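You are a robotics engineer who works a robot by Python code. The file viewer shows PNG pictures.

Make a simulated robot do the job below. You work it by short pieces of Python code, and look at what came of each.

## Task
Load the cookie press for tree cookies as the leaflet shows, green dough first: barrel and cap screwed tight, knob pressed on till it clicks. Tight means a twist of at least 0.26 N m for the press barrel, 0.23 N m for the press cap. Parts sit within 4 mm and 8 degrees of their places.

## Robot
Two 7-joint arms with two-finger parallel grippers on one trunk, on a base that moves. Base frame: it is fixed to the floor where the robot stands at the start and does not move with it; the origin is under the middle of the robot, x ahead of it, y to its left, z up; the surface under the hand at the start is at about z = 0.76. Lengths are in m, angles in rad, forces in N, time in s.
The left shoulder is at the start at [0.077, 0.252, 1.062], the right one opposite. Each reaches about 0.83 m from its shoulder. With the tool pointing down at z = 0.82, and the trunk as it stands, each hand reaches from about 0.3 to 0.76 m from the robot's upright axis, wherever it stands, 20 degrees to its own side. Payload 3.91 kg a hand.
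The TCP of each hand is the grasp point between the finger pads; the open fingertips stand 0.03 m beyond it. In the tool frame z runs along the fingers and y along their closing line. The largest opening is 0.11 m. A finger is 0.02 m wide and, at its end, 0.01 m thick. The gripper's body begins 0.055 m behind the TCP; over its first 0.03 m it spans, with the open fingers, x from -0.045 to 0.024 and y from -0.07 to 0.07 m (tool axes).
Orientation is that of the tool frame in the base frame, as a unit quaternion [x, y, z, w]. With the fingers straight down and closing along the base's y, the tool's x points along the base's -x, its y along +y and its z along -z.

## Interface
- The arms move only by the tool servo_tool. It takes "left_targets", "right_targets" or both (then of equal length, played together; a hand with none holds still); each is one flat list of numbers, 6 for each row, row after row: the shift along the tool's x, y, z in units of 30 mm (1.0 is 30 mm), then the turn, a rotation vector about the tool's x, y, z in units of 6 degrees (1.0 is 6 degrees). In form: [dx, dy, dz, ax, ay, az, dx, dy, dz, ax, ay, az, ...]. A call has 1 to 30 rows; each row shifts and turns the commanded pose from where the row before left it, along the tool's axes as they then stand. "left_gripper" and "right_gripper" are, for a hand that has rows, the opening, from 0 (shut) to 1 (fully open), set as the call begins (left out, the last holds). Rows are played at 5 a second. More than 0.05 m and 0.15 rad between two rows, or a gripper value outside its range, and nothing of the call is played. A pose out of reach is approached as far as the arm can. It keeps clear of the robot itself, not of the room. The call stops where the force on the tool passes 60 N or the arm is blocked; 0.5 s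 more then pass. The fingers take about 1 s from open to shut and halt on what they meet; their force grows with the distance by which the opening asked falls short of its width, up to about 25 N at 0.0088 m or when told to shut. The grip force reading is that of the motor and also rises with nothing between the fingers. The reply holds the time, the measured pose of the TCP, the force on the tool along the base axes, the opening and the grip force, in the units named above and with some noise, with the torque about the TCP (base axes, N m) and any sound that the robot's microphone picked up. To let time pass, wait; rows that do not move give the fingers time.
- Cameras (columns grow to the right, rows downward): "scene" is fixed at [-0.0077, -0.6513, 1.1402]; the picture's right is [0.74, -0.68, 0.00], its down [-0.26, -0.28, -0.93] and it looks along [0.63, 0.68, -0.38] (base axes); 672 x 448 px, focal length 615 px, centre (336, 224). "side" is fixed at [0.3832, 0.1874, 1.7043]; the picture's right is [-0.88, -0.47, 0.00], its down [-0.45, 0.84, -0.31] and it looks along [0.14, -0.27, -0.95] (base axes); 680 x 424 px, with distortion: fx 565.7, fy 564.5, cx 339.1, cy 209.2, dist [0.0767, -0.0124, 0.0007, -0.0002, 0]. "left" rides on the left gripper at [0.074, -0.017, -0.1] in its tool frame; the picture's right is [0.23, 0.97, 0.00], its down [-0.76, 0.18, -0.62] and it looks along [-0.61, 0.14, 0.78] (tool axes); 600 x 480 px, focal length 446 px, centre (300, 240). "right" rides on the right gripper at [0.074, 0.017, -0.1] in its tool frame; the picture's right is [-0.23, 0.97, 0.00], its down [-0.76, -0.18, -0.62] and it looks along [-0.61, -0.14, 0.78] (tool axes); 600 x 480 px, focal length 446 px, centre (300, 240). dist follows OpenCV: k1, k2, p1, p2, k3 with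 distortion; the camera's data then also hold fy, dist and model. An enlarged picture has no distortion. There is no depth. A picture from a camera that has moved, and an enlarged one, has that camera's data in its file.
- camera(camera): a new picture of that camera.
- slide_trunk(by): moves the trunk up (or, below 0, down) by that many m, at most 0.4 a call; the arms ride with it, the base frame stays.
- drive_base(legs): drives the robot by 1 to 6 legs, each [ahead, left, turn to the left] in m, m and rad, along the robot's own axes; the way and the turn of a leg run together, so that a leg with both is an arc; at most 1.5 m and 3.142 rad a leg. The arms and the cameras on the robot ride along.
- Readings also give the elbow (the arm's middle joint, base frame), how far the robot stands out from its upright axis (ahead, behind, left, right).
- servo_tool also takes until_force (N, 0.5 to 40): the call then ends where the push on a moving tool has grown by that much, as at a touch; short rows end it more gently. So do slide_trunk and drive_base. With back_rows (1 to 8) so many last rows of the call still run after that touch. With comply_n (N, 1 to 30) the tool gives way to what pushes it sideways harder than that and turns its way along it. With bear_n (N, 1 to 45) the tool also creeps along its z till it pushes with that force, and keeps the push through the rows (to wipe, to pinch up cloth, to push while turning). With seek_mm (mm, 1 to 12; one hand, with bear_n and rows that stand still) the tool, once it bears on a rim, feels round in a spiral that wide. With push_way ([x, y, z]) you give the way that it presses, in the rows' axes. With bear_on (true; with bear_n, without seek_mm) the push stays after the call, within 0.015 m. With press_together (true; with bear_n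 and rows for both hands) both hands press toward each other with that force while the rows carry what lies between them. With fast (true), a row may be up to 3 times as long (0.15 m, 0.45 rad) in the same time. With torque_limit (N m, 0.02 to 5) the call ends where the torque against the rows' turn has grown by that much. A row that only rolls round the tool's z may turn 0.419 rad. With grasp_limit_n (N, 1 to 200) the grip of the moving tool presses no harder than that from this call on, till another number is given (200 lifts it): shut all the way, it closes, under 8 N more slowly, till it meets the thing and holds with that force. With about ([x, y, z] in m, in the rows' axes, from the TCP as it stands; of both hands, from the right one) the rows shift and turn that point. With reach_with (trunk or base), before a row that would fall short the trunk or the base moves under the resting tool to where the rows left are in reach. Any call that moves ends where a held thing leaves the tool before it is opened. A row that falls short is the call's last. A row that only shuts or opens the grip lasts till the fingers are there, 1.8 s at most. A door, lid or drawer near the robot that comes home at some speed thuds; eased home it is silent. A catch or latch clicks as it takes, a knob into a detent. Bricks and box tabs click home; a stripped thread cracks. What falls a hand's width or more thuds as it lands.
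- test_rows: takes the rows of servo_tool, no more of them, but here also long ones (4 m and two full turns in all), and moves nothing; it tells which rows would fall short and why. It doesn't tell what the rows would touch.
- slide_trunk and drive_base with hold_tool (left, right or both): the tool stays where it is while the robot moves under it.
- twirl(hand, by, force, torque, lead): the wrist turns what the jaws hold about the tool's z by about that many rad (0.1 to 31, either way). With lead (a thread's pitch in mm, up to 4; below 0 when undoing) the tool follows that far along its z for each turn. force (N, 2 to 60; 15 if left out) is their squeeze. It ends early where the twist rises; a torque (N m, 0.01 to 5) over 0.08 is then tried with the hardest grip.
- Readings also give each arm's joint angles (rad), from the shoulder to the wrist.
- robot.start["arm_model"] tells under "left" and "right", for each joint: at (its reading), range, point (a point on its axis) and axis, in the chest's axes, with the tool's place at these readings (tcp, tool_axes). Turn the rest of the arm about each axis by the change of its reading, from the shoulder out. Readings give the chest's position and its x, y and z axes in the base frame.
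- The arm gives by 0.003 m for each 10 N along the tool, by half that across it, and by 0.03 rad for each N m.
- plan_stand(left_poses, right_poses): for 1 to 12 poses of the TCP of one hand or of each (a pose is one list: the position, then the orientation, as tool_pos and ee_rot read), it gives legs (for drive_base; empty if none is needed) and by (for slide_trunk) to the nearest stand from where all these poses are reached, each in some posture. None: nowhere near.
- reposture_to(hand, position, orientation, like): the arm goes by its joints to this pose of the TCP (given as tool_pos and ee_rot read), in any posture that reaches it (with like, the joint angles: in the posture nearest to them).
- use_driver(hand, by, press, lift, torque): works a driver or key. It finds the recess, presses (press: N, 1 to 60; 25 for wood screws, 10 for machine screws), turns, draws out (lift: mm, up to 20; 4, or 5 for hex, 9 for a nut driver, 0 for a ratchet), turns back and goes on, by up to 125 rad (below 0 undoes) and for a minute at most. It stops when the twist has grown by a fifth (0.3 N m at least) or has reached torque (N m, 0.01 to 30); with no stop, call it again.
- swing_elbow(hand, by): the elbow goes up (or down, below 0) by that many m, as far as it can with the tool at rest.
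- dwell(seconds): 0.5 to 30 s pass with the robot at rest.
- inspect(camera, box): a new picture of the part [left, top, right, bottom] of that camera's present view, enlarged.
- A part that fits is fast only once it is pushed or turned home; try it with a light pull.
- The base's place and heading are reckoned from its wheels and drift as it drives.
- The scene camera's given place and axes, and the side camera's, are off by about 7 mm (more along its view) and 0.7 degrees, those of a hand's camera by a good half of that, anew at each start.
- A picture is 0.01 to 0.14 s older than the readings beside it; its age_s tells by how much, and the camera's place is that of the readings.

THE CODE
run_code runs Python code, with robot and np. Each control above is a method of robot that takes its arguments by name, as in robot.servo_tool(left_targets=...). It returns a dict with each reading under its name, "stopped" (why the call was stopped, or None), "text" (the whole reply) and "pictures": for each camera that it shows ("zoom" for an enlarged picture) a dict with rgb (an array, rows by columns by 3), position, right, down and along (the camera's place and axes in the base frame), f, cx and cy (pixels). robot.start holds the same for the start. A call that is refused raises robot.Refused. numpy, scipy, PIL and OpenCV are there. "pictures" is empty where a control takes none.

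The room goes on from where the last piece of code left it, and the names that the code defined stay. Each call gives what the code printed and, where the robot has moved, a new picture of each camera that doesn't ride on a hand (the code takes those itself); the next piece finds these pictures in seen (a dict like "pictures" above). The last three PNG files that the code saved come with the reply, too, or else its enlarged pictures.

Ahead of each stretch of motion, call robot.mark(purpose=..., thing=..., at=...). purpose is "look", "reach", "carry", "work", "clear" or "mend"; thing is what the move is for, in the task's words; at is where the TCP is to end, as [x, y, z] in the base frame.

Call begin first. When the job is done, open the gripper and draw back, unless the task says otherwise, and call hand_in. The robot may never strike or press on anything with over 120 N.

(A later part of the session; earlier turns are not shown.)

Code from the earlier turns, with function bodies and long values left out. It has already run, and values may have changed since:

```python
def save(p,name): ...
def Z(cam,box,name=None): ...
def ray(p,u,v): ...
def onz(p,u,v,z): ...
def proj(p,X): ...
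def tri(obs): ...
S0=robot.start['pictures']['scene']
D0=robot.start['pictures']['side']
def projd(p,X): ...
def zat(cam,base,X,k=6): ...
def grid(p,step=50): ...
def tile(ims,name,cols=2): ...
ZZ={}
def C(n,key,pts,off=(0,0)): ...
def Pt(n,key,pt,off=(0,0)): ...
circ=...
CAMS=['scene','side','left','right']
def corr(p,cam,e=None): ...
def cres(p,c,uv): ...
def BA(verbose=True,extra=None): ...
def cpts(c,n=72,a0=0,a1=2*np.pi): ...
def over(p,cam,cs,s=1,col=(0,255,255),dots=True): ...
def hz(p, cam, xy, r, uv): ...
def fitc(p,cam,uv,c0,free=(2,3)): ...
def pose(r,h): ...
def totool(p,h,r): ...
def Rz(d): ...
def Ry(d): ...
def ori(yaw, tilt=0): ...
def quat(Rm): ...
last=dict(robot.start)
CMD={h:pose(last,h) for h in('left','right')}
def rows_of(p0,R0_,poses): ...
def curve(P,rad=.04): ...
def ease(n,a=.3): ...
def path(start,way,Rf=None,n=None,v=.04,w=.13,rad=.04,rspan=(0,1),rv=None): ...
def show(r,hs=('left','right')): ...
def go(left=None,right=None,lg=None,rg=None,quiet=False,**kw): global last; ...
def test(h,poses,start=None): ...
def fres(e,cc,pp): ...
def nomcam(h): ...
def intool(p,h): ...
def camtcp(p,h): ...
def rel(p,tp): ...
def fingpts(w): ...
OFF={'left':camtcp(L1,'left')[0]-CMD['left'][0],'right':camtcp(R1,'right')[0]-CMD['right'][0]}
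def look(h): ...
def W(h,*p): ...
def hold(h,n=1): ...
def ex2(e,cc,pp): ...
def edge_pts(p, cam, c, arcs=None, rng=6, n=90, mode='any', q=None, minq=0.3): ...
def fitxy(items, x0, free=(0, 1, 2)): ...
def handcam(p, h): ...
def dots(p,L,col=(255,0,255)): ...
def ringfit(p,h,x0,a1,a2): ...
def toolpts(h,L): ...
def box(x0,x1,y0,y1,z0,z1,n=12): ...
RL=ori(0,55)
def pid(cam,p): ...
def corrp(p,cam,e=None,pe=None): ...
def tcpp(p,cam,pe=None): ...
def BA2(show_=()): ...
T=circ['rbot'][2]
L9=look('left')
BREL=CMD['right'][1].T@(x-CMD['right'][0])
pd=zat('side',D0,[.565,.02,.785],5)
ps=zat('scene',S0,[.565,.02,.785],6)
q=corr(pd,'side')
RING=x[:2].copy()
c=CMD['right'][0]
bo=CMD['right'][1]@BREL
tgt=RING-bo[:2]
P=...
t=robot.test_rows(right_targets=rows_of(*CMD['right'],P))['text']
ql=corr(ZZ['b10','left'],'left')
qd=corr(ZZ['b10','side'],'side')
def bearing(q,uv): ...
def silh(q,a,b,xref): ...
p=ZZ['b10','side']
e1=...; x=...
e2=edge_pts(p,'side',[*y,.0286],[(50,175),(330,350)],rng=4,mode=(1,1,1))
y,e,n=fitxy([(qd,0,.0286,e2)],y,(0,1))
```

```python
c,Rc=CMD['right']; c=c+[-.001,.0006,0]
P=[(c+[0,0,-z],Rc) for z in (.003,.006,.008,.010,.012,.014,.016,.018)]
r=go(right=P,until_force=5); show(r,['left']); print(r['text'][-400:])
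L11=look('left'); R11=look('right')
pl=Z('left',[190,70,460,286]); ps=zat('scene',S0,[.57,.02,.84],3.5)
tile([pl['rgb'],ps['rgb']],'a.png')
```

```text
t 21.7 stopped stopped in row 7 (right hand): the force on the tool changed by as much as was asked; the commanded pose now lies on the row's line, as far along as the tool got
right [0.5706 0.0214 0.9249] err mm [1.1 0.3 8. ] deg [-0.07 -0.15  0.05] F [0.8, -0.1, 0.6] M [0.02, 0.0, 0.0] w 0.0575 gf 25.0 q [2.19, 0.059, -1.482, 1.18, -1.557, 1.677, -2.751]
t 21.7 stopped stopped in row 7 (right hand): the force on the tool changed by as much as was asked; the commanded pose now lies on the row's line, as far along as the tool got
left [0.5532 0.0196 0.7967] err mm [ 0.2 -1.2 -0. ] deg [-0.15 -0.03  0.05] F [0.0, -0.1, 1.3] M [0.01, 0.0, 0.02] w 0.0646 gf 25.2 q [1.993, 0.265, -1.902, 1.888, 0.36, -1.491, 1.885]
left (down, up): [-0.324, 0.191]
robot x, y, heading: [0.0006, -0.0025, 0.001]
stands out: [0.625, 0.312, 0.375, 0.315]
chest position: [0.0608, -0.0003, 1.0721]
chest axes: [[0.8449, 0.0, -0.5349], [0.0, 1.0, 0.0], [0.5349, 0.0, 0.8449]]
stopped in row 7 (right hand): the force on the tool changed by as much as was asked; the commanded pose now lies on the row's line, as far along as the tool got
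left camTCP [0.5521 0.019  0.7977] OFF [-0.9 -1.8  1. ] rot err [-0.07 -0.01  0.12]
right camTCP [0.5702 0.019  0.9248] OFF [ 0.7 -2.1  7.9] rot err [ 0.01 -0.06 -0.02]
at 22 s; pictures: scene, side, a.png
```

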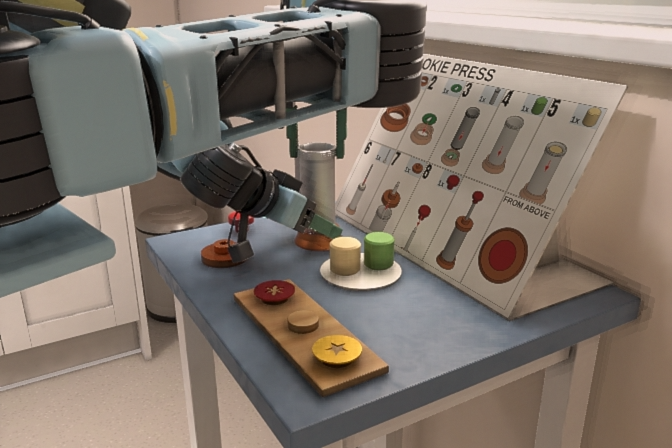

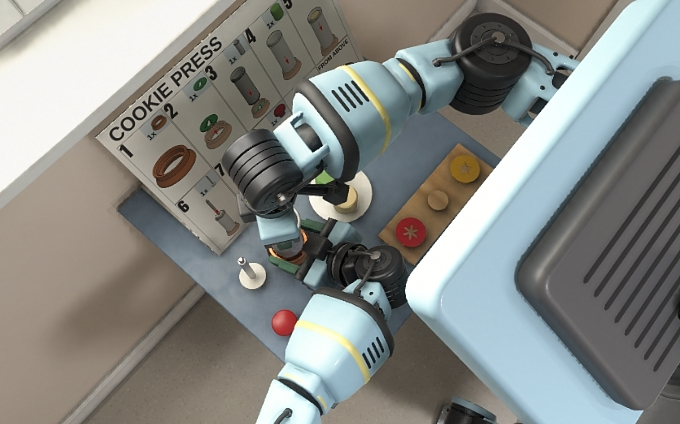

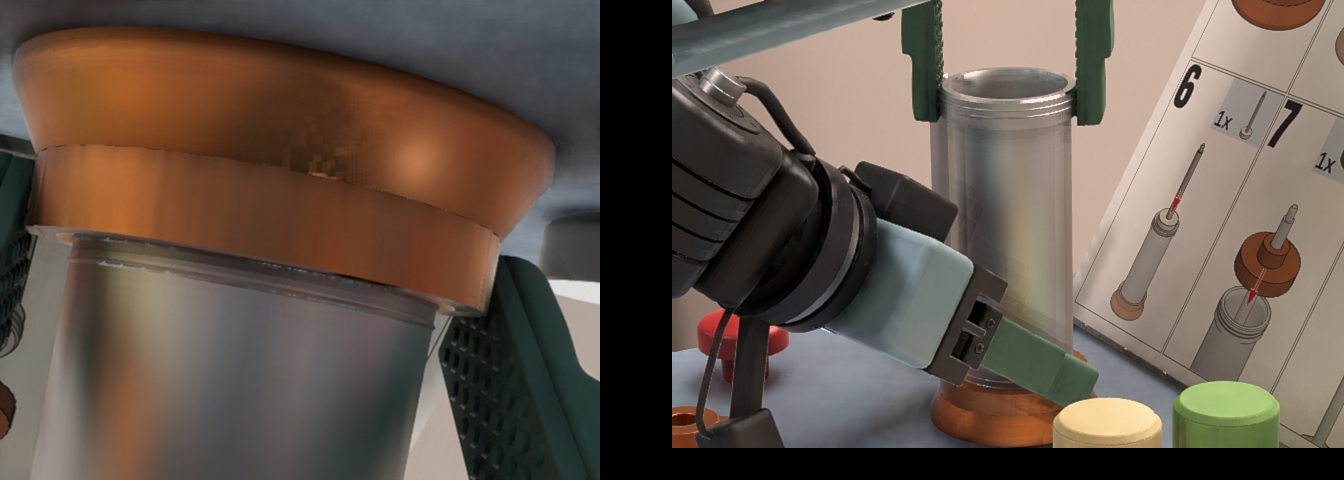

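```python
print('barrel',silh(ql,(73,247),(436,316),.5703),'ring',silh(ql,(26,230),(488,313),.5703))
def sync(h,r,off=(0,0,0)):
    p,Rm=pose(r,h); CMD[h]=(p-np.array(off),CMD[h][1])
def roll(h,angs,**kw):
    global last
    rows=[]
    for a in angs: rows+=[0,0,0,0,0,float(a/np.radians(6))]
    r=robot.servo_tool(**{h+'_targets':rows},**kw); last=r
    p,Rm=pose(r,h); yaw=np.degrees(np.arctan2(-Rm[1,0],-Rm[0,0])); CMD[h]=(p,ori(yaw)); show(r); print('yaw',yaw)
    print([l for l in r['text'].split('\n') if not l.startswith(('left_','right_','clock','trunk','robot x','stands','chest'))])
    return r
robot.mark(purpose='work',thing='press barrel',at=[float(RING[0]),float(RING[1]),0.9195])
r=roll('right',[.12,.22,.25,.25,.25,.25,.25,.25,.22,.12],bear_n=7,torque_limit=.15,about=[.0008,0,0])
R12=look('right')
pl=Z('left',[190,70,460,286]); ps=zat('scene',S0,[.57,.02,.84],3.5)
tile([pl['rgb'],ps['rgb']],'a.png')
```

```text
barrel (np.float64(0.018838853305914945), np.float64(0.02615513780544256)) ring (np.float64(0.018943501190276154), np.float64(0.03288043995707059))
t 24.2 stopped None
left [0.5532 0.0197 0.7966] err mm [ 0.2 -1.1 -0.1] deg [-0.15 -0.03  0.05] F [0.1, 0.7, -0.2] M [-0.05, 0.07, -0.09] w 0.0645 gf 24.7 q [1.993, 0.267, -1.902, 1.888, 0.36, -1.487, 1.883]
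right [0.5697 0.0191 0.9245] err mm [0. 0. 0.] deg [ 0.01 -0.16  0.  ] F [-0.1, -2.7, 4.1] M [-0.15, -0.03, 0.02] w 0.0575 gf 24.6 q [2.185, 0.066, -1.48, 1.189, -1.562, 1.676, -0.572]
yaw -82.70588727108772
["right joints allow a turn about the tool's z of: [3.491, -2.443]"]
right camTCP [0.5696 0.0186 0.925 ] OFF [-0.1 -0.5  0.5] rot err [-0.01 -0.3   0.05]
at 24 s; pictures: scene, side, a.png
```

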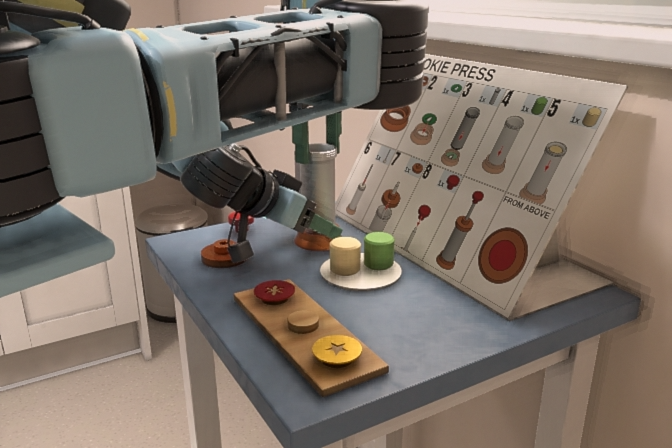

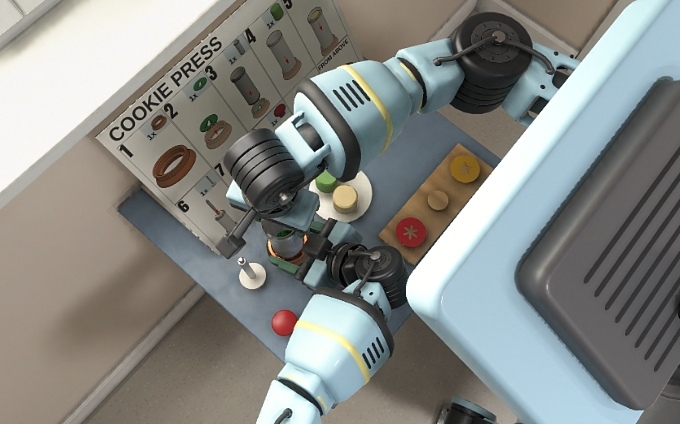

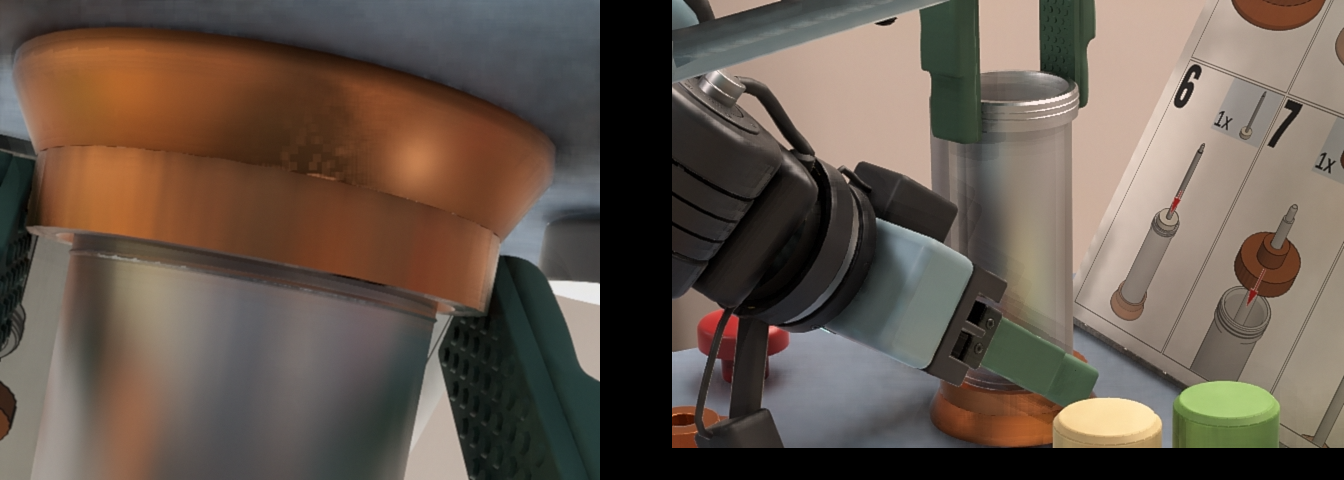

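```python
def thread_z():
    p=zat('scene',S0,[.57,.019,.905],6); q=corr(p,'scene'); return p,q
r=roll('right',[.12,.22]+[.27]*10+[.22,.12],bear_n=6,torque_limit=.13,about=[.0005,0,0])
R13=look('right')
pl=Z('left',[190,70,460,286]); ps=zat('scene',S0,[.57,.02,.84],3.5)
tile([pl['rgb'],ps['rgb']],'a.png')
```

```text
t 27.4 stopped None
left [0.5531 0.0196 0.7966] err mm [ 0.1 -1.2 -0.1] deg [-0.1   0.08 -0.05] F [-0.5, 0.8, -0.3] M [0.02, 0.0, -0.06] w 0.0645 gf 25.1 q [1.993, 0.265, -1.902, 1.888, 0.36, -1.489, 1.883]
right [0.5697 0.0207 0.9217] err mm [0. 0. 0.] deg [-0.09 -0.08  0.  ] F [0.3, -0.5, 3.6] M [-0.02, 0.06, 0.02] w 0.0575 gf 24.8 q [2.178, 0.058, -1.473, 1.182, -1.569, 1.681, 2.812]
yaw 83.1909065321147
["right joints allow a turn about the tool's z of: [0.175, -5.76]"]
right camTCP [0.57   0.0214 0.9224] OFF [0.3 0.7 0.7] rot err [-0.16 -0.06  0.13]
at 27 s; pictures: scene, side, a.png
```

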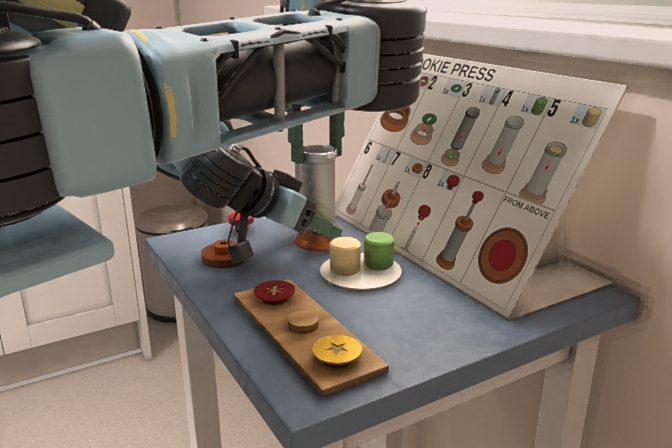

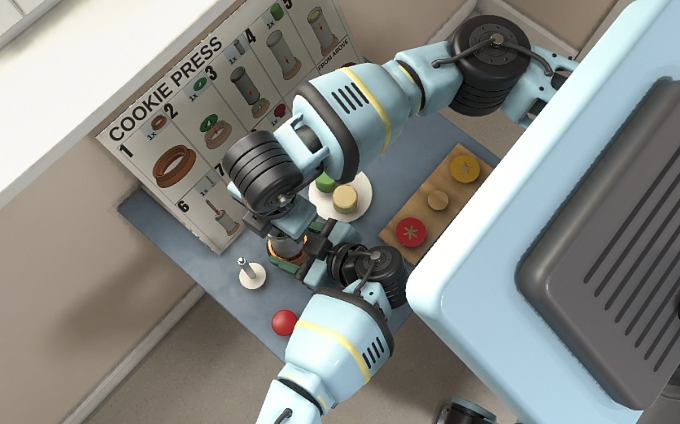

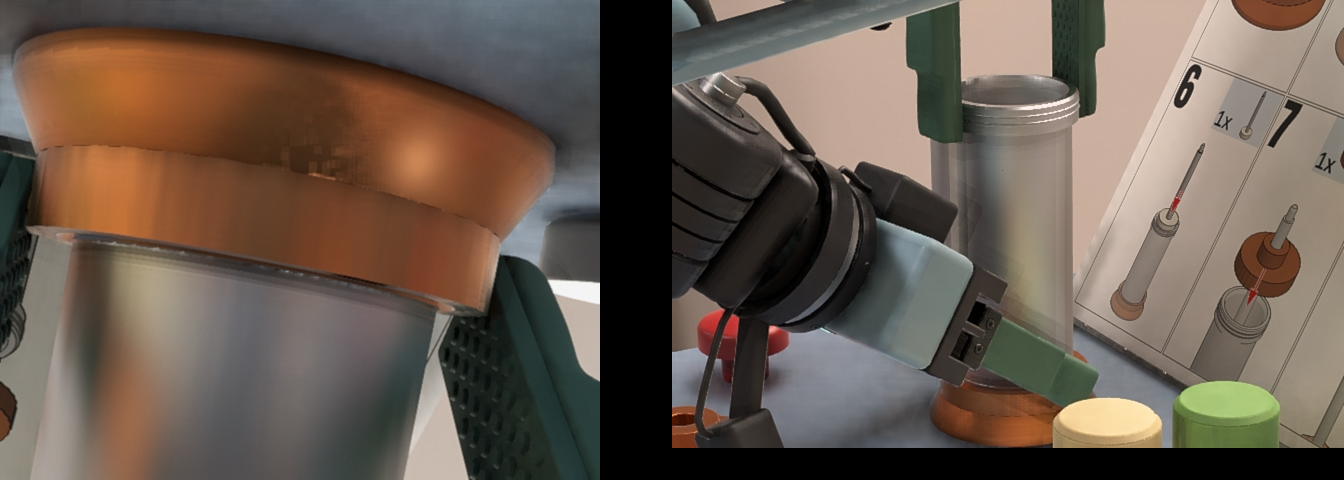

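```python
CMD['right']=(CMD['right'][0],CMD['right'][1])
r=roll('right',[0,-.15,-.3]+[-.41]*11+[-.3,-.15],right_gripper=.068/.11)
r=go(right=hold('right'),rg=0,grasp_limit_n=10)
r=roll('right',[.1,.2]+[.22]*10+[.2,.18,.16]+[.14]*15,bear_n=4,torque_limit=.15)
pl=Z('left',[190,70,460,286]); ps=zat('scene',S0,[.57,.02,.84],3.5)
tile([pl['rgb'],ps['rgb']],'a.png')
```

```text
t 31.7 stopped None
left [0.5532 0.0196 0.7966] err mm [ 0.2 -1.2 -0.1] deg [-0.15  0.08  0.05] F [0.2, -0.1, -0.6] M [0.07, 0.02, -0.01] w 0.0645 gf 24.5 q [1.993, 0.265, -1.902, 1.887, 0.361, -1.491, 1.883]
right [0.5686 0.0204 0.9191] err mm [0. 0. 0.] deg [ 0.1  -0.33 -0.  ] F [0.4, 0.0, 0.4] M [0.0, -0.01, -0.03] w 0.0683 gf 0.0 q [2.169, 0.063, -1.468, 1.19, -1.581, 1.677, -2.594]
yaw 33.24507509617742
["right joints allow a turn about the tool's z of: [5.585, -0.349]"]
t 33.1 stopped None
right [0.5689 0.0199 0.9193] err mm [ 0.3 -0.5  0.2] deg [-0.01 -0.36 -0.  ] F [0.5, -0.8, 0.5] M [0.01, -0.04, -0.02] w 0.0571 gf 9.7 q [2.171, 0.063, -1.468, 1.19, -1.581, 1.679, -2.594]
t 39.5 stopped None
left [0.553  0.0198 0.7967] err mm [ 0. -1. -0.] deg [-0.21 -0.18  0.15] F [0.8, 1.8, -0.1] M [0.0, -0.07, 0.03] w 0.0645 gf 24.6 q [1.991, 0.267, -1.902, 1.888, 0.356, -1.491, 1.887]
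right [0.5696 0.0195 0.916 ] err mm [0. 0. 0.] deg [ 0.11 -0.4  -0.  ] F [-0.3, -2.2, 3.2] M [-0.06, 0.15, 0.06] w 0.0567 gf 9.3 q [2.135, 0.061, -1.422, 1.194, -1.63, 1.705, 2.546]
yaw 98.76029935357307
["right joints allow a turn about the tool's z of: [0.524, -5.411]"]
at 40 s; pictures: scene, side, a.png
```

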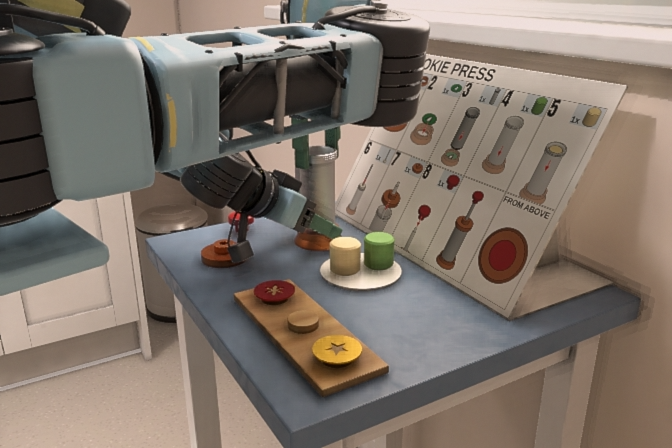

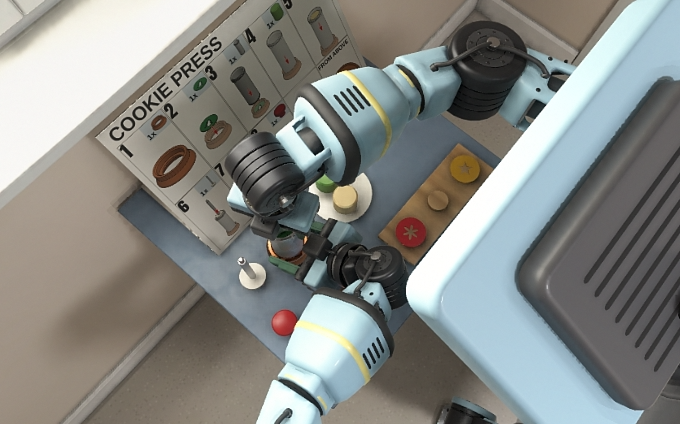

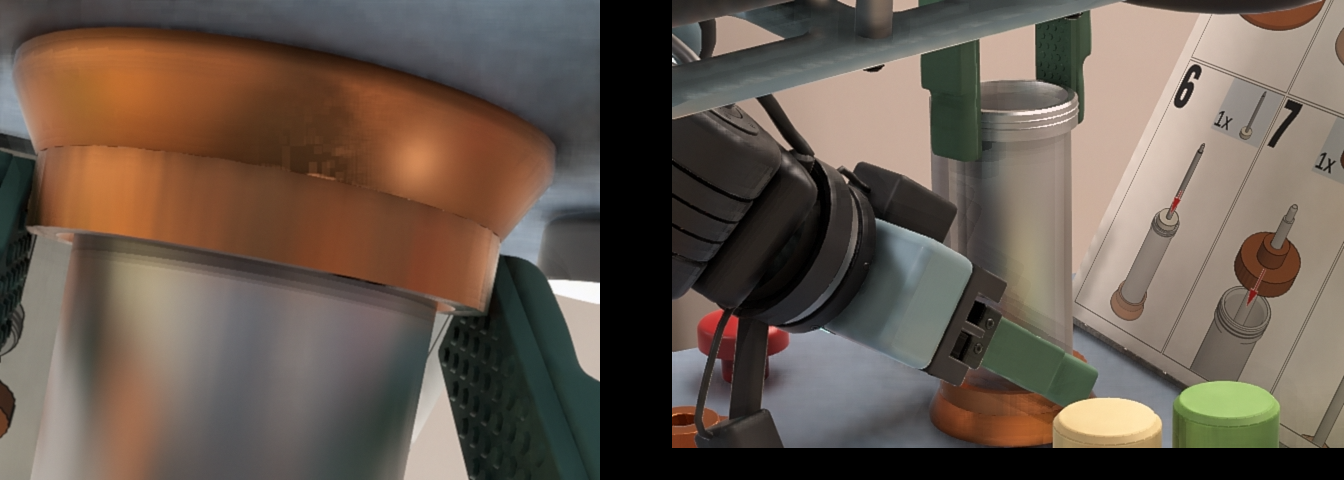

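```python
def btop_z(z0=.905):
    p=zat('scene',S0,[.57,.019,.905],6); q=corr(p,'scene'); return p,q
p,q=btop_z(); save(p,'b.png')
r=roll('right',[.0,.05,.06,.06,.06,.06,.06,.05,.04,0,0,0],right_gripper=0.,grasp_limit_n=20,bear_n=4,torque_limit=.3)
```

```text
t 42.1 stopped None
left [0.5531 0.0198 0.7968] err mm [ 0.1 -1.   0.1] deg [-0.21  0.08  0.15] F [0.7, 3.1, 0.7] M [-0.03, 0.0, -0.02] w 0.0645 gf 24.7 q [1.991, 0.267, -1.901, 1.888, 0.36, -1.489, 1.885]
right [0.5701 0.0198 0.9158] err mm [0. 0. 0.] deg [-0.12 -0.23  0.  ] F [-0.4, -3.6, 4.9] M [-0.13, -0.09, 0.06] w 0.0565 gf 19.1 q [2.131, 0.056, -1.415, 1.185, -1.637, 1.714, 2.985]
yaw 73.32708599516592
["right joints allow a turn about the tool's z of: [0.0, -5.934]"]
at 42 s; pictures: scene, side, b.png
```

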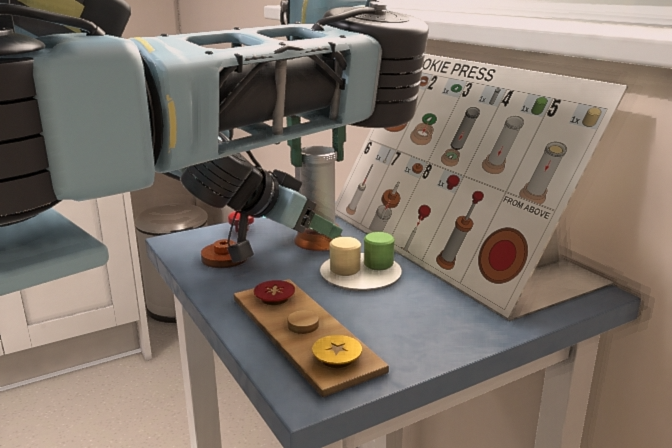

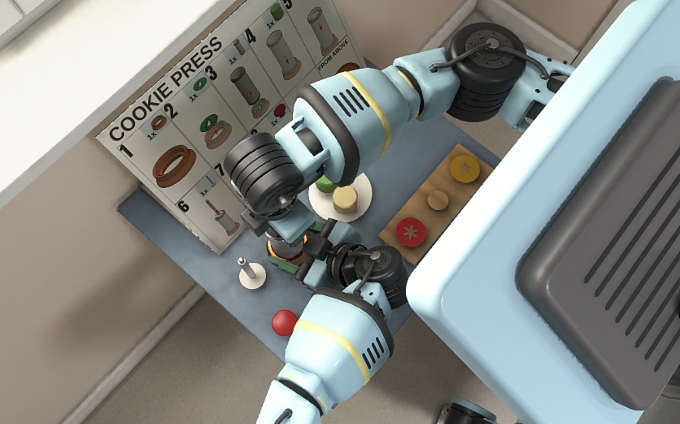

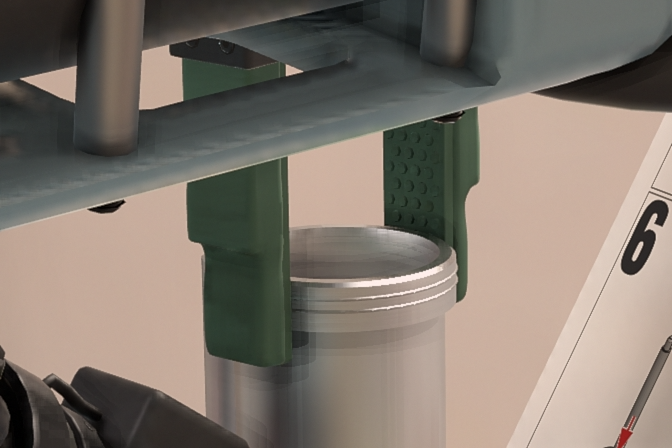

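```python
print(fitc(p,'scene',[(340,226)],[*RING,.905,.028],(2,)),fitc(p,'scene',[(340,276)],[*RING,.905,.025],(2,)), 'seat predicted', .7745+.1291)
p2=ZZ['btop','scene']; print(fitc(p2,'scene',[(335,166)],[*circ['btin'][:3],.028],(2,)),circ['btin'],T)
c=CMD['right'][0]
r=roll('right',[0,-.15,-.3]+[-.41]*10+[-.3,-.15],right_gripper=.068/.11)
r=go(right=hold('right'),rg=0,grasp_limit_n=14)
r=roll('right',[.05,.08]+[.1]*28,bear_n=4,torque_limit=.15)
```

```text
(array([0.5703, 0.0191, 0.9047, 0.028 ]), array([-0.])) (array([0.5703, 0.0191, 0.9061, 0.025 ]), array([-0.])) seat predicted 0.9036
(array([ 0.5264, -0.2366,  0.89  ,  0.028 ]), array([-0.])) [ 0.5264 -0.2366  0.89    0.025 ] 0.7608456668077851
t 46.2 stopped None
left [0.5531 0.0196 0.7966] err mm [ 0.1 -1.2 -0.1] deg [ 0.05 -0.03  0.15] F [-0.9, 0.9, 0.6] M [0.08, -0.01, 0.02] w 0.0645 gf 25.1 q [1.993, 0.264, -1.902, 1.887, 0.36, -1.492, 1.885]
right [0.5687 0.0208 0.913 ] err mm [0. 0. 0.] deg [ 0.34 -0.34  0.  ] F [0.8, 0.7, 0.2] M [0.02, -0.03, 0.03] w 0.0674 gf 0.0 q [2.154, 0.066, -1.459, 1.199, -1.595, 1.676, -2.011]
yaw 0.11356019985471659
["right joints allow a turn about the tool's z of: [5.061, -0.873]"]
t 47.0 stopped None
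right [0.5692 0.0205 0.9132] err mm [ 0.5 -0.3  0.2] deg [ 0.11 -0.11 -0.11] F [-1.3, -1.3, 0.7] M [-0.03, 0.04, 0.02] w 0.0574 gf 12.8 q [2.154, 0.063, -1.461, 1.19, -1.595, 1.679, -2.016]
t 50.9 stopped stopped in row 17 (right hand): the torque grew by the amount asked; the commanded pose is now the measured one
left [0.5532 0.0198 0.7967] err mm [ 0.2 -1.  -0. ] deg [ 0.05 -0.03  0.15] F [0.2, -0.3, 1.3] M [0.02, 0.03, 0.17] w 0.0645 gf 24.7 q [1.993, 0.264, -1.902, 1.887, 0.36, -1.494, 1.885]
right [0.5681 0.0207 0.9131] err mm [0. 0. 0.] deg [ 0.26 -0.39 -0.  ] F [-0.3, -0.1, 0.3] M [0.0, 0.06, -0.23] w 0.0574 gf 12.5 q [2.143, 0.065, -1.445, 1.196, -1.611, 1.684, -0.538]
yaw -84.48487466669991
["right joints allow a turn about the tool's z of: [3.491, -2.443]", 'stopped in row 17 (right hand): the torque grew by the amount asked; the commanded pose is now the measured one']
at 51 s; pictures: scene, side
```

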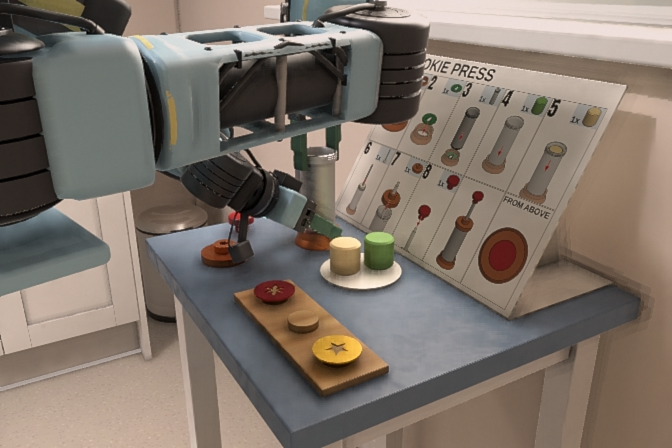

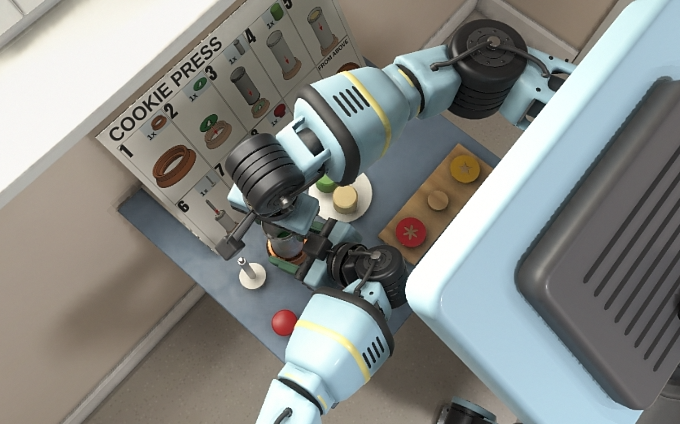

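```python
def step(h,a,n=3,**kw):
    global last
    rows=[0,0,0,0,0,float(a/np.radians(6))]+[0]*6*n
    r=robot.servo_tool(**{h+'_targets':rows},**kw); last=r
    p,Rm=pose(r,h); yaw=np.degrees(np.arctan2(-Rm[1,0],-Rm[0,0])); CMD[h]=(p,ori(yaw))
    print(round(yaw,2),'R',r['right_torque'],r['right_wrist_force'],'L',r['left_torque'],r['left_wrist_force'],r[h+'_finger_force'],r['stopped'],[l for l in r['text'].split('\n') if not l.startswith(('left','right','clock','trunk','robot x','stands','chest'))]); return r
r=step('right',.03,right_gripper=0.,grasp_limit_n=25)
for i in range(5):
    if r['right_torque'][2]>.36: break
    r=step('right',.03,2)
```

```text
-85.38 R [-0.02, -0.05, 0.23] [-0.5, -0.9, 0.5] L [0.01, 0.09, -0.24] [0.1, 1.1, -0.2] 24.7 None []
-86.84 R [-0.03, -0.04, 0.34] [-0.4, 0.2, 0.5] L [0.04, 0.1, -0.3] [0.0, 0.1, -0.3] 24.3 None []
-88.14 R [0.03, -0.02, 0.47] [0.7, -0.1, 1.4] L [0.01, 0.05, -0.39] [-1.1, 0.4, 0.5] 24.9 None []
at 53 s; pictures: scene, side
```

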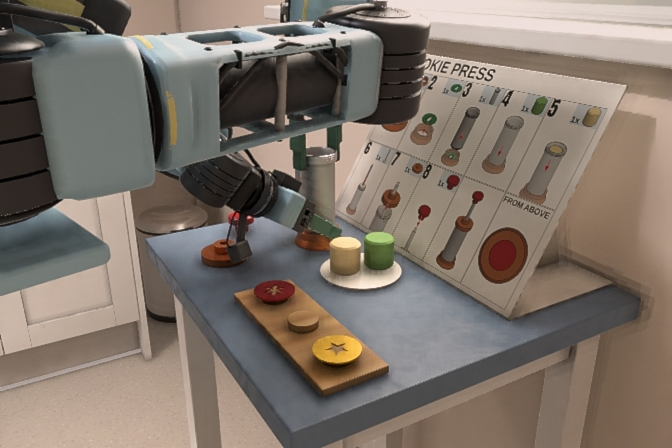

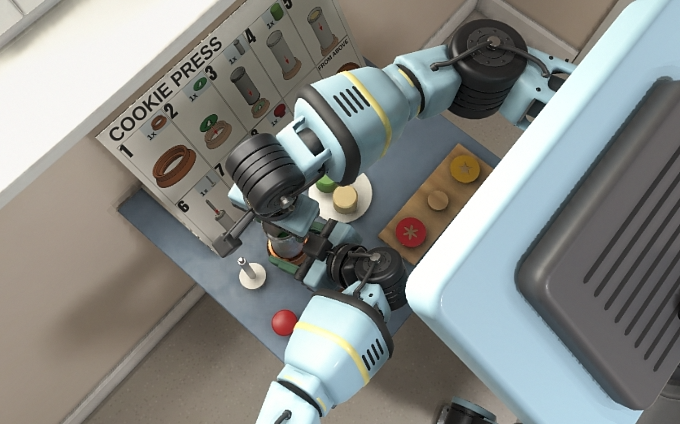

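```python
gd=circ['gdt']; OFF['right']=np.array([.0003,-.0008,.0007]); OFF['left']=np.array([-.0007,-.0012,.0012])
robot.mark(purpose='reach',thing='green dough',at=[float(gd[0]),float(gd[1]),0.828])
c=CMD['right'][0]; l=CMD['left'][0]
PR=hold('right',2)+path(CMD['right'],[[c[0],c[1],.96],W('right',gd[0],gd[1],.96),W('right',gd[0],gd[1],gd[2]+.02)],ori(-22),rad=.04,v=.032,rspan=(.1,.75))
PL=hold('left',2)+path(CMD['left'],[l-RL[:,2]*.085,[.47,.19,.96]],ori(0),rad=.04,v=.03,rspan=(.25,1))
print(len(PR),len(PL)); n=max(len(PR),len(PL))
t=robot.test_rows(right_targets=rows_of(*CMD['right'],PR+[PR[-1]]*(n-len(PR))),left_targets=rows_of(*CMD['left'],PL+[PL[-1]]*(n-len(PL))))['text']; print(t)
if t.startswith('every'):
    r=go(left=PL,right=PR,lg=.084,rg=.068)
    R14=look('right'); L14=look('left')
    pz=Z('right',[160,70,400,262]); ps=zat('scene',S0,[.56,-.05,.82],3)
    tile([R14['rgb'],pz['rgb'],L14['rgb'],ps['rgb']],'a.png')
```

```text
20 15
every row is in reach
t 57.8 stopped None
left [0.468  0.1895 0.9587] err mm [-2.  -0.5 -1.3] deg [-0.11 -0.23 -0.23] F [0.4, 0.6, 0.6] M [-0.01, -0.01, 0.0] w 0.0843 gf 0.1 q [2.229, 0.766, -1.412, 1.963, 1.717, -1.747, 1.21]
right [ 0.5679 -0.1117  0.8254] err mm [ 1.2  0.  -2. ] deg [ 0.29 -0.29 -1.07] F [-0.2, 0.7, -0.5] M [0.03, -0.01, 0.0] w 0.0684 gf 0.1 q [1.981, 0.433, -1.478, 1.494, -1.716, 1.581, -1.682]
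right camTCP [ 0.5683 -0.1115  0.8276] OFF [1.6 0.2 0.2] rot err [ 0.26 -0.25 -1.04]
left camTCP [0.4682 0.1886 0.9607] OFF [-1.8 -1.4  0.7] rot err [-0.12 -0.22 -0.29]
at 58 s; pictures: scene, side, a.png
```

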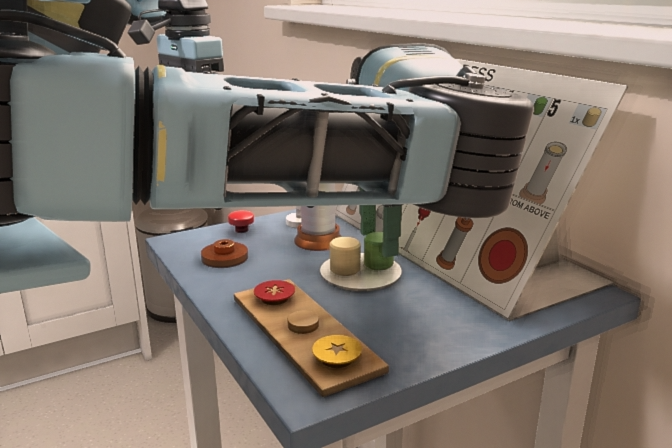

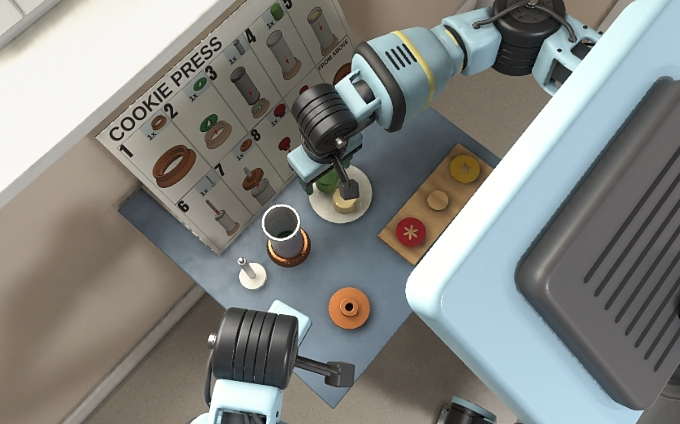

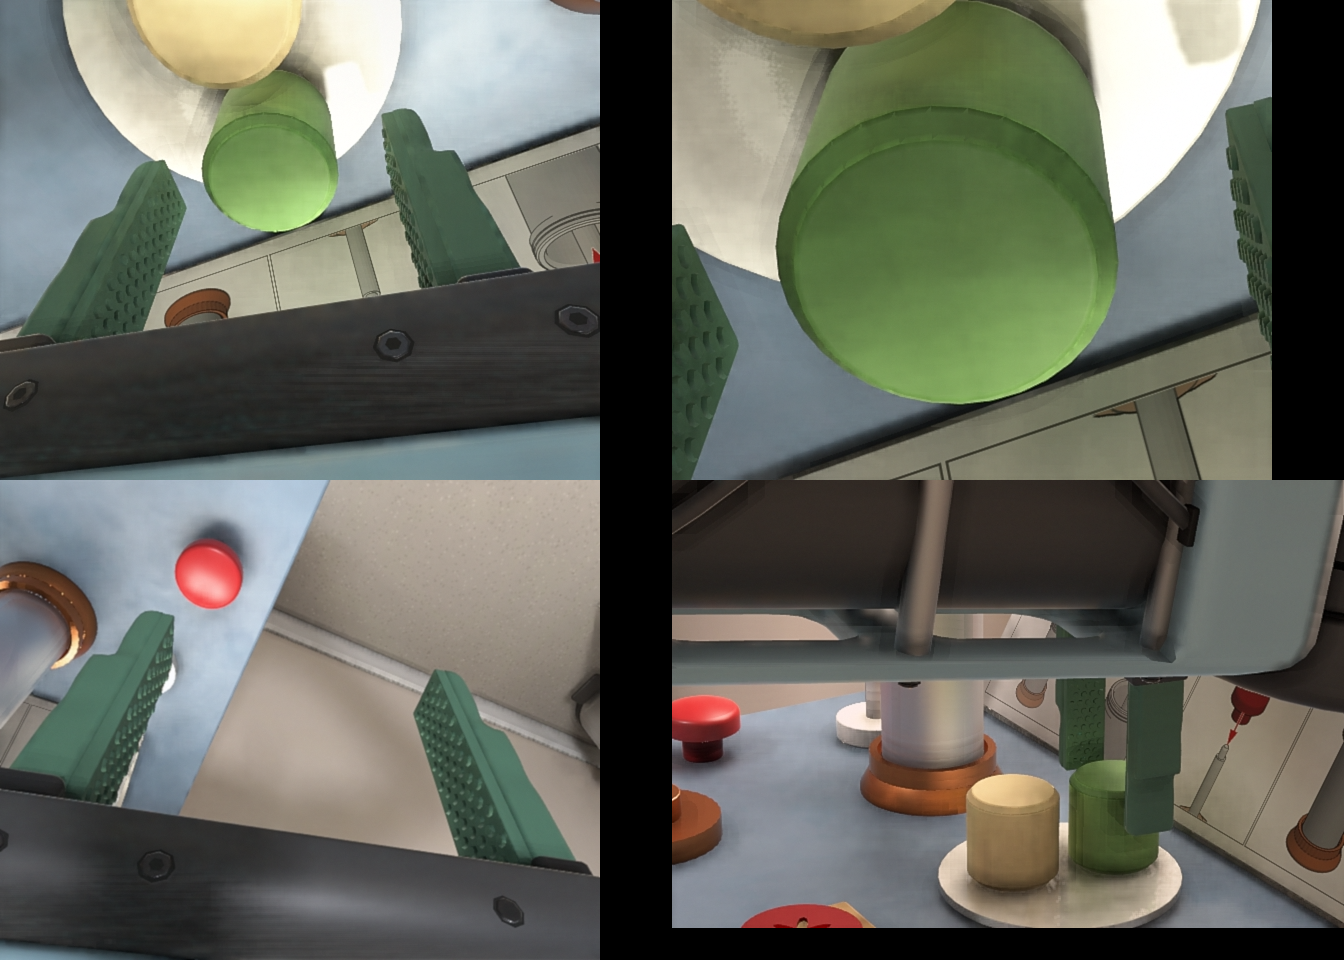

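```python
q=handcam(pz,'right')
x,e,n=fitxy([(q,-.0025,.0212,[(105,247),(446,255),(273,106)]),(q,0,.0186,[(273,138),(290,403)])],np.r_[CMD['right'][0][:2],.808]); d=x-CMD['right'][0]; print('dough rel',d*1e3,e)
pd=zat('side',D0,[.57,.019,.86],5); qd=corr(pd,'side'); y=np.r_[RING,.904]
for rng in (8,4):
    e1=edge_pts(pd,'side',[*y,.025],None,rng=rng,mode=(1,1,1)); y,e,n=fitxy([(qd,0,.025,e1)],y,(0,1))
print('mouth',y,e,n); MOUTH=y.copy()
r=go(right=[(CMD['right'][0]+[d[0],d[1],.0005],CMD['right'][1])]*2)
r=go(right=hold('right'),rg=0,grasp_limit_n=6)
R15=look('right'); pz=Z('right',[160,70,400,262])
tile([dots(pd,[e1]),pz['rgb']],'a.png')
```

```text
dough rel [ -0.6228  -1.5315 -19.6974] 0.89
mouth [0.5706 0.0187 0.904 ] 0.48 90
t 58.3 stopped None
right [ 0.5668 -0.1123  0.8265] err mm [ 0.8  0.9 -1.4] deg [ 0.29 -0.29 -1.18] F [0.0, 0.9, -0.7] M [0.01, 0.0, -0.01] w 0.0684 gf 0.1 q [1.983, 0.436, -1.477, 1.497, -1.714, 1.583, -1.684]
t 60.5 stopped None
right [ 0.5668 -0.1122  0.8267] err mm [ 0.8  1.  -1.2] deg [ 0.29 -0.29 -1.07] F [0.7, 0.8, -0.2] M [0.05, -0.04, 0.01] w 0.0415 gf 6.6 q [1.983, 0.436, -1.477, 1.497, -1.714, 1.583, -1.684]
right camTCP [ 0.5683 -0.1134  0.8286] OFF [ 2.2 -0.2  0.7] rot err [ 0.28 -0.45 -1.11]
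at 61 s; pictures: scene, side, a.png
```

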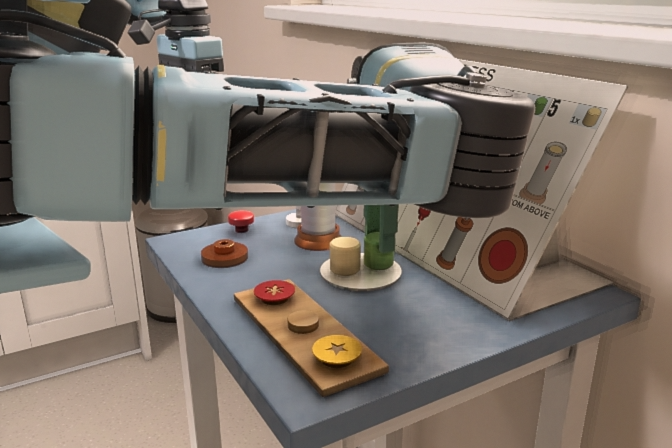

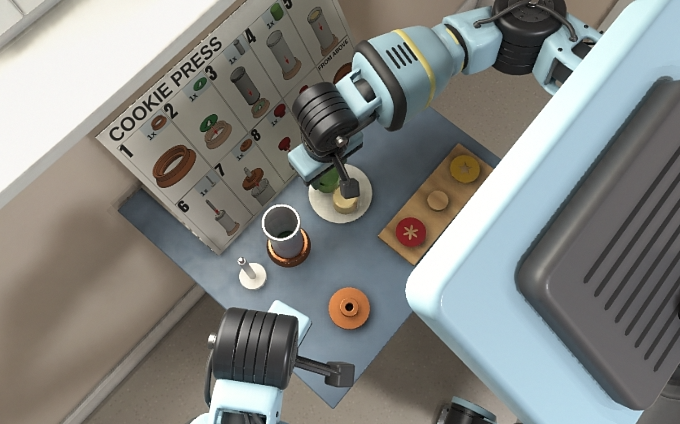

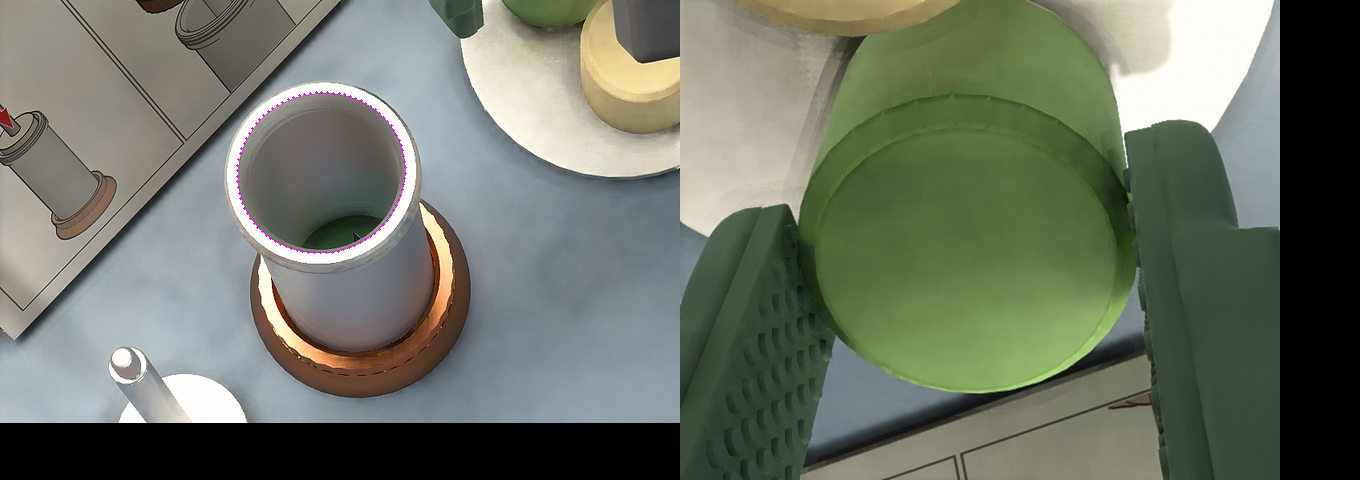

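```python
def resync(h,r=None):
    r=r or last; p,Rm=pose(r,h); CMD[h]=(p,Rm)
resync('right'); OFF['right']=np.array([.0003,-.0008,.0008])
robot.mark(purpose='carry',thing='green dough',at=[.5704,.0189,0.936])
c=CMD['right'][0]
P=path(CMD['right'],[[c[0],c[1],.995],W('right',.5704,.0189,.995),W('right',.5704,.0189,.974)],ori(-22),rad=.05,v=.035)
r=go(right=P); R16=look('right')
pz=Z('right',[140,10,420,250]); ps=zat('scene',S0,[.57,.019,.915],6); pd=zat('side',D0,[.57,.019,.9],6)
tile([pz['rgb'],ps['rgb'],pd['rgb']],'a.png')
```

```text
t 63.2 stopped None
right [0.5691 0.0191 0.9727] err mm [-1.  -0.6 -0.5] deg [-0.02 -0.11 -0.01] F [0.4, 0.1, -0.8] M [0.0, 0.0, 0.04] w 0.0416 gf 7.0 q [2.264, 0.047, -1.442, 1.143, -1.51, 1.747, -1.646]
right camTCP [0.57   0.018  0.9736] OFF [-0.1 -1.7  0.4] rot err [ 0.02 -0.03  0.  ]
at 63 s; pictures: scene, side, a.png
```

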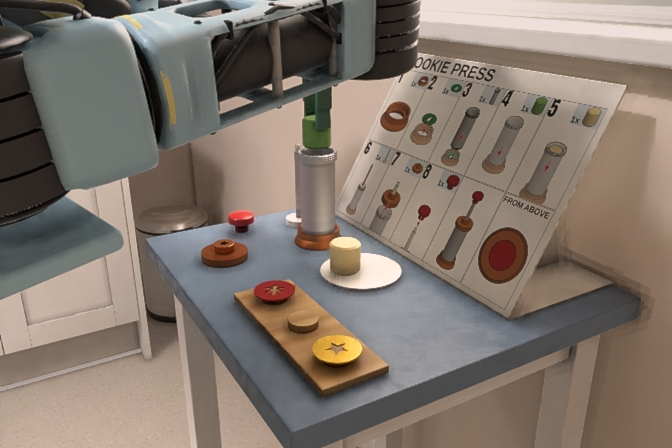

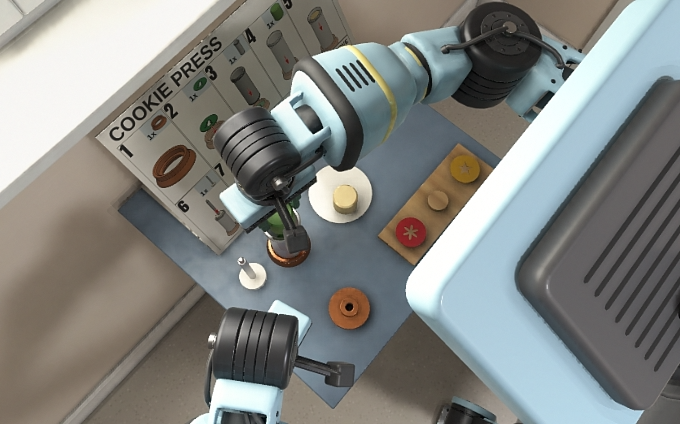

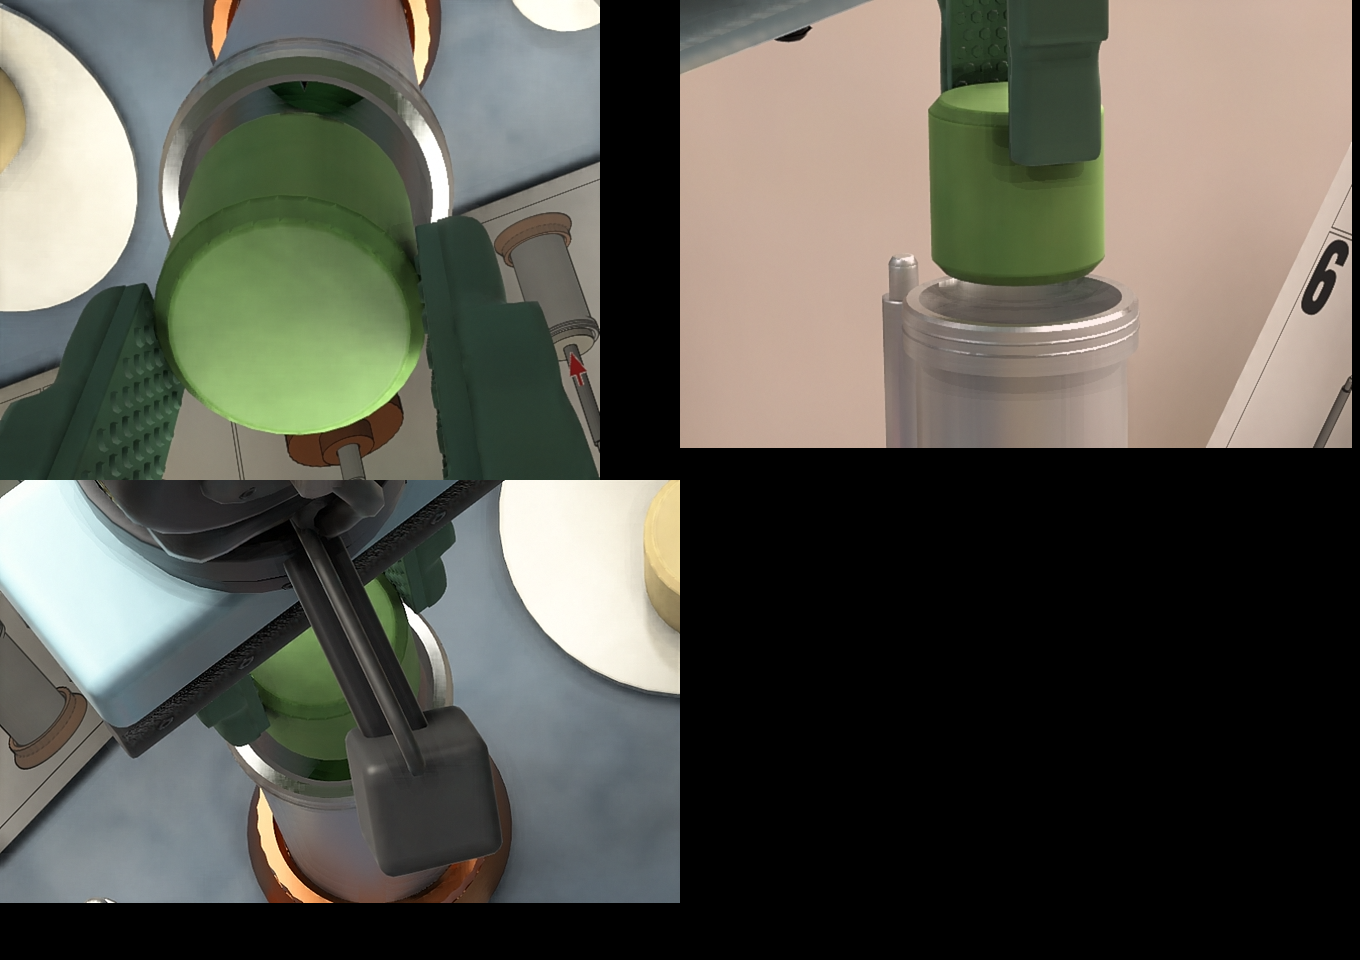

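```python
q=handcam(pz,'right'); c=CMD['right'][0]
x,e,n=fitxy([(q,-.0025,.0212,[(155,310),(425,305),(290,196)]),(q,0,.0186,[(290,221),(290,434)])],c-[0,0,.02]); print('dough',(x-c)*1e3,e)
y,e,n=fitxy([(q,0,.025,[(178,190),(434,195),(305,75)]),(q,-.0015,.0292,[(160,190),(453,190)])],c-[0,0,.069]); print('mouth',(y-c)*1e3,e)
y2,e,n=fitxy([(q,0,.025,[(178,190),(434,195),(305,75)]),(q,-.0015,.0292,[(160,190),(453,190)])],c-[0,0,.0693],(0,1)); print('mouth',(y2-c)*1e3,e)
qs=corr(ps,'scene')
def lat(q,a,b,X):  # sideways offset (m) of a silhouette's middle from X, seen from q; + is to the picture's right
    m=(bearing(q,a)+bearing(q,b))/2; v=np.array(X[:2])-q['position'][:2]; return -np.linalg.norm(v)*np.sin(m-np.arctan2(v[1],v[0]))
print('scene dough',lat(qs,(251,255),(425,255),RING)*1e3,'barrel',lat(qs,(222,318),(461,318),RING)*1e3)
```

```text
dough [ -0.3417   0.0944 -21.1828] 0.95
mouth [  0.5184   0.3439 -71.1419] 0.94
mouth [  0.1623   0.6541 -69.3   ] 0.18
scene dough -0.5875937600712745 barrel 0.006763877157207441
at 63 s; pictures: none, as the robot has not moved
```

```python
c,Rc=CMD['right']; c=c+[.0007,.0002,0]
r=go(right=[(c-[0,0,z],Rc) for z in (.004,.012,.022,.032,.038)],until_force=4)
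ps=zat('scene',S0,[.57,.019,.915],6); pz=Z('right',[140,40,420,280])
if not r['stopped']:
    robot.mark(purpose='clear',thing='green dough',at=[float(v) for v in CMD['right'][0]])
    r=go(right=hold('right'),rg=.06); print([l for l in r['text'].split('\n') if not l.startswith(('left','right','clock','trunk','robot x','stands','chest'))])
pz2=Z('right',[140,40,420,280])
tile([ps['rgb'],pz['rgb'],pz2['rgb']],'a.png')
```

```text
t 65.2 stopped None
right [0.5692 0.0192 0.9347] err mm [-1.6 -0.7 -0.5] deg [-0.02 -0.11 -0.01] F [0.1, 0.0, -0.4] M [0.01, -0.01, 0.01] w 0.0416 gf 6.3 q [2.204, 0.059, -1.471, 1.178, -1.546, 1.691, -1.632]
t 65.8 stopped None
right [0.5692 0.0193 0.9346] err mm [-1.6 -0.6 -0.6] deg [-0.02 -0.11 -0.01] F [0.3, 0.2, 0.2] M [0.03, 0.01, -0.04] w 0.0595 gf 0.0 q [2.204, 0.059, -1.471, 1.178, -1.546, 1.691, -1.632]
['heard: thud']
at 66 s; pictures: scene, side, a.png
```

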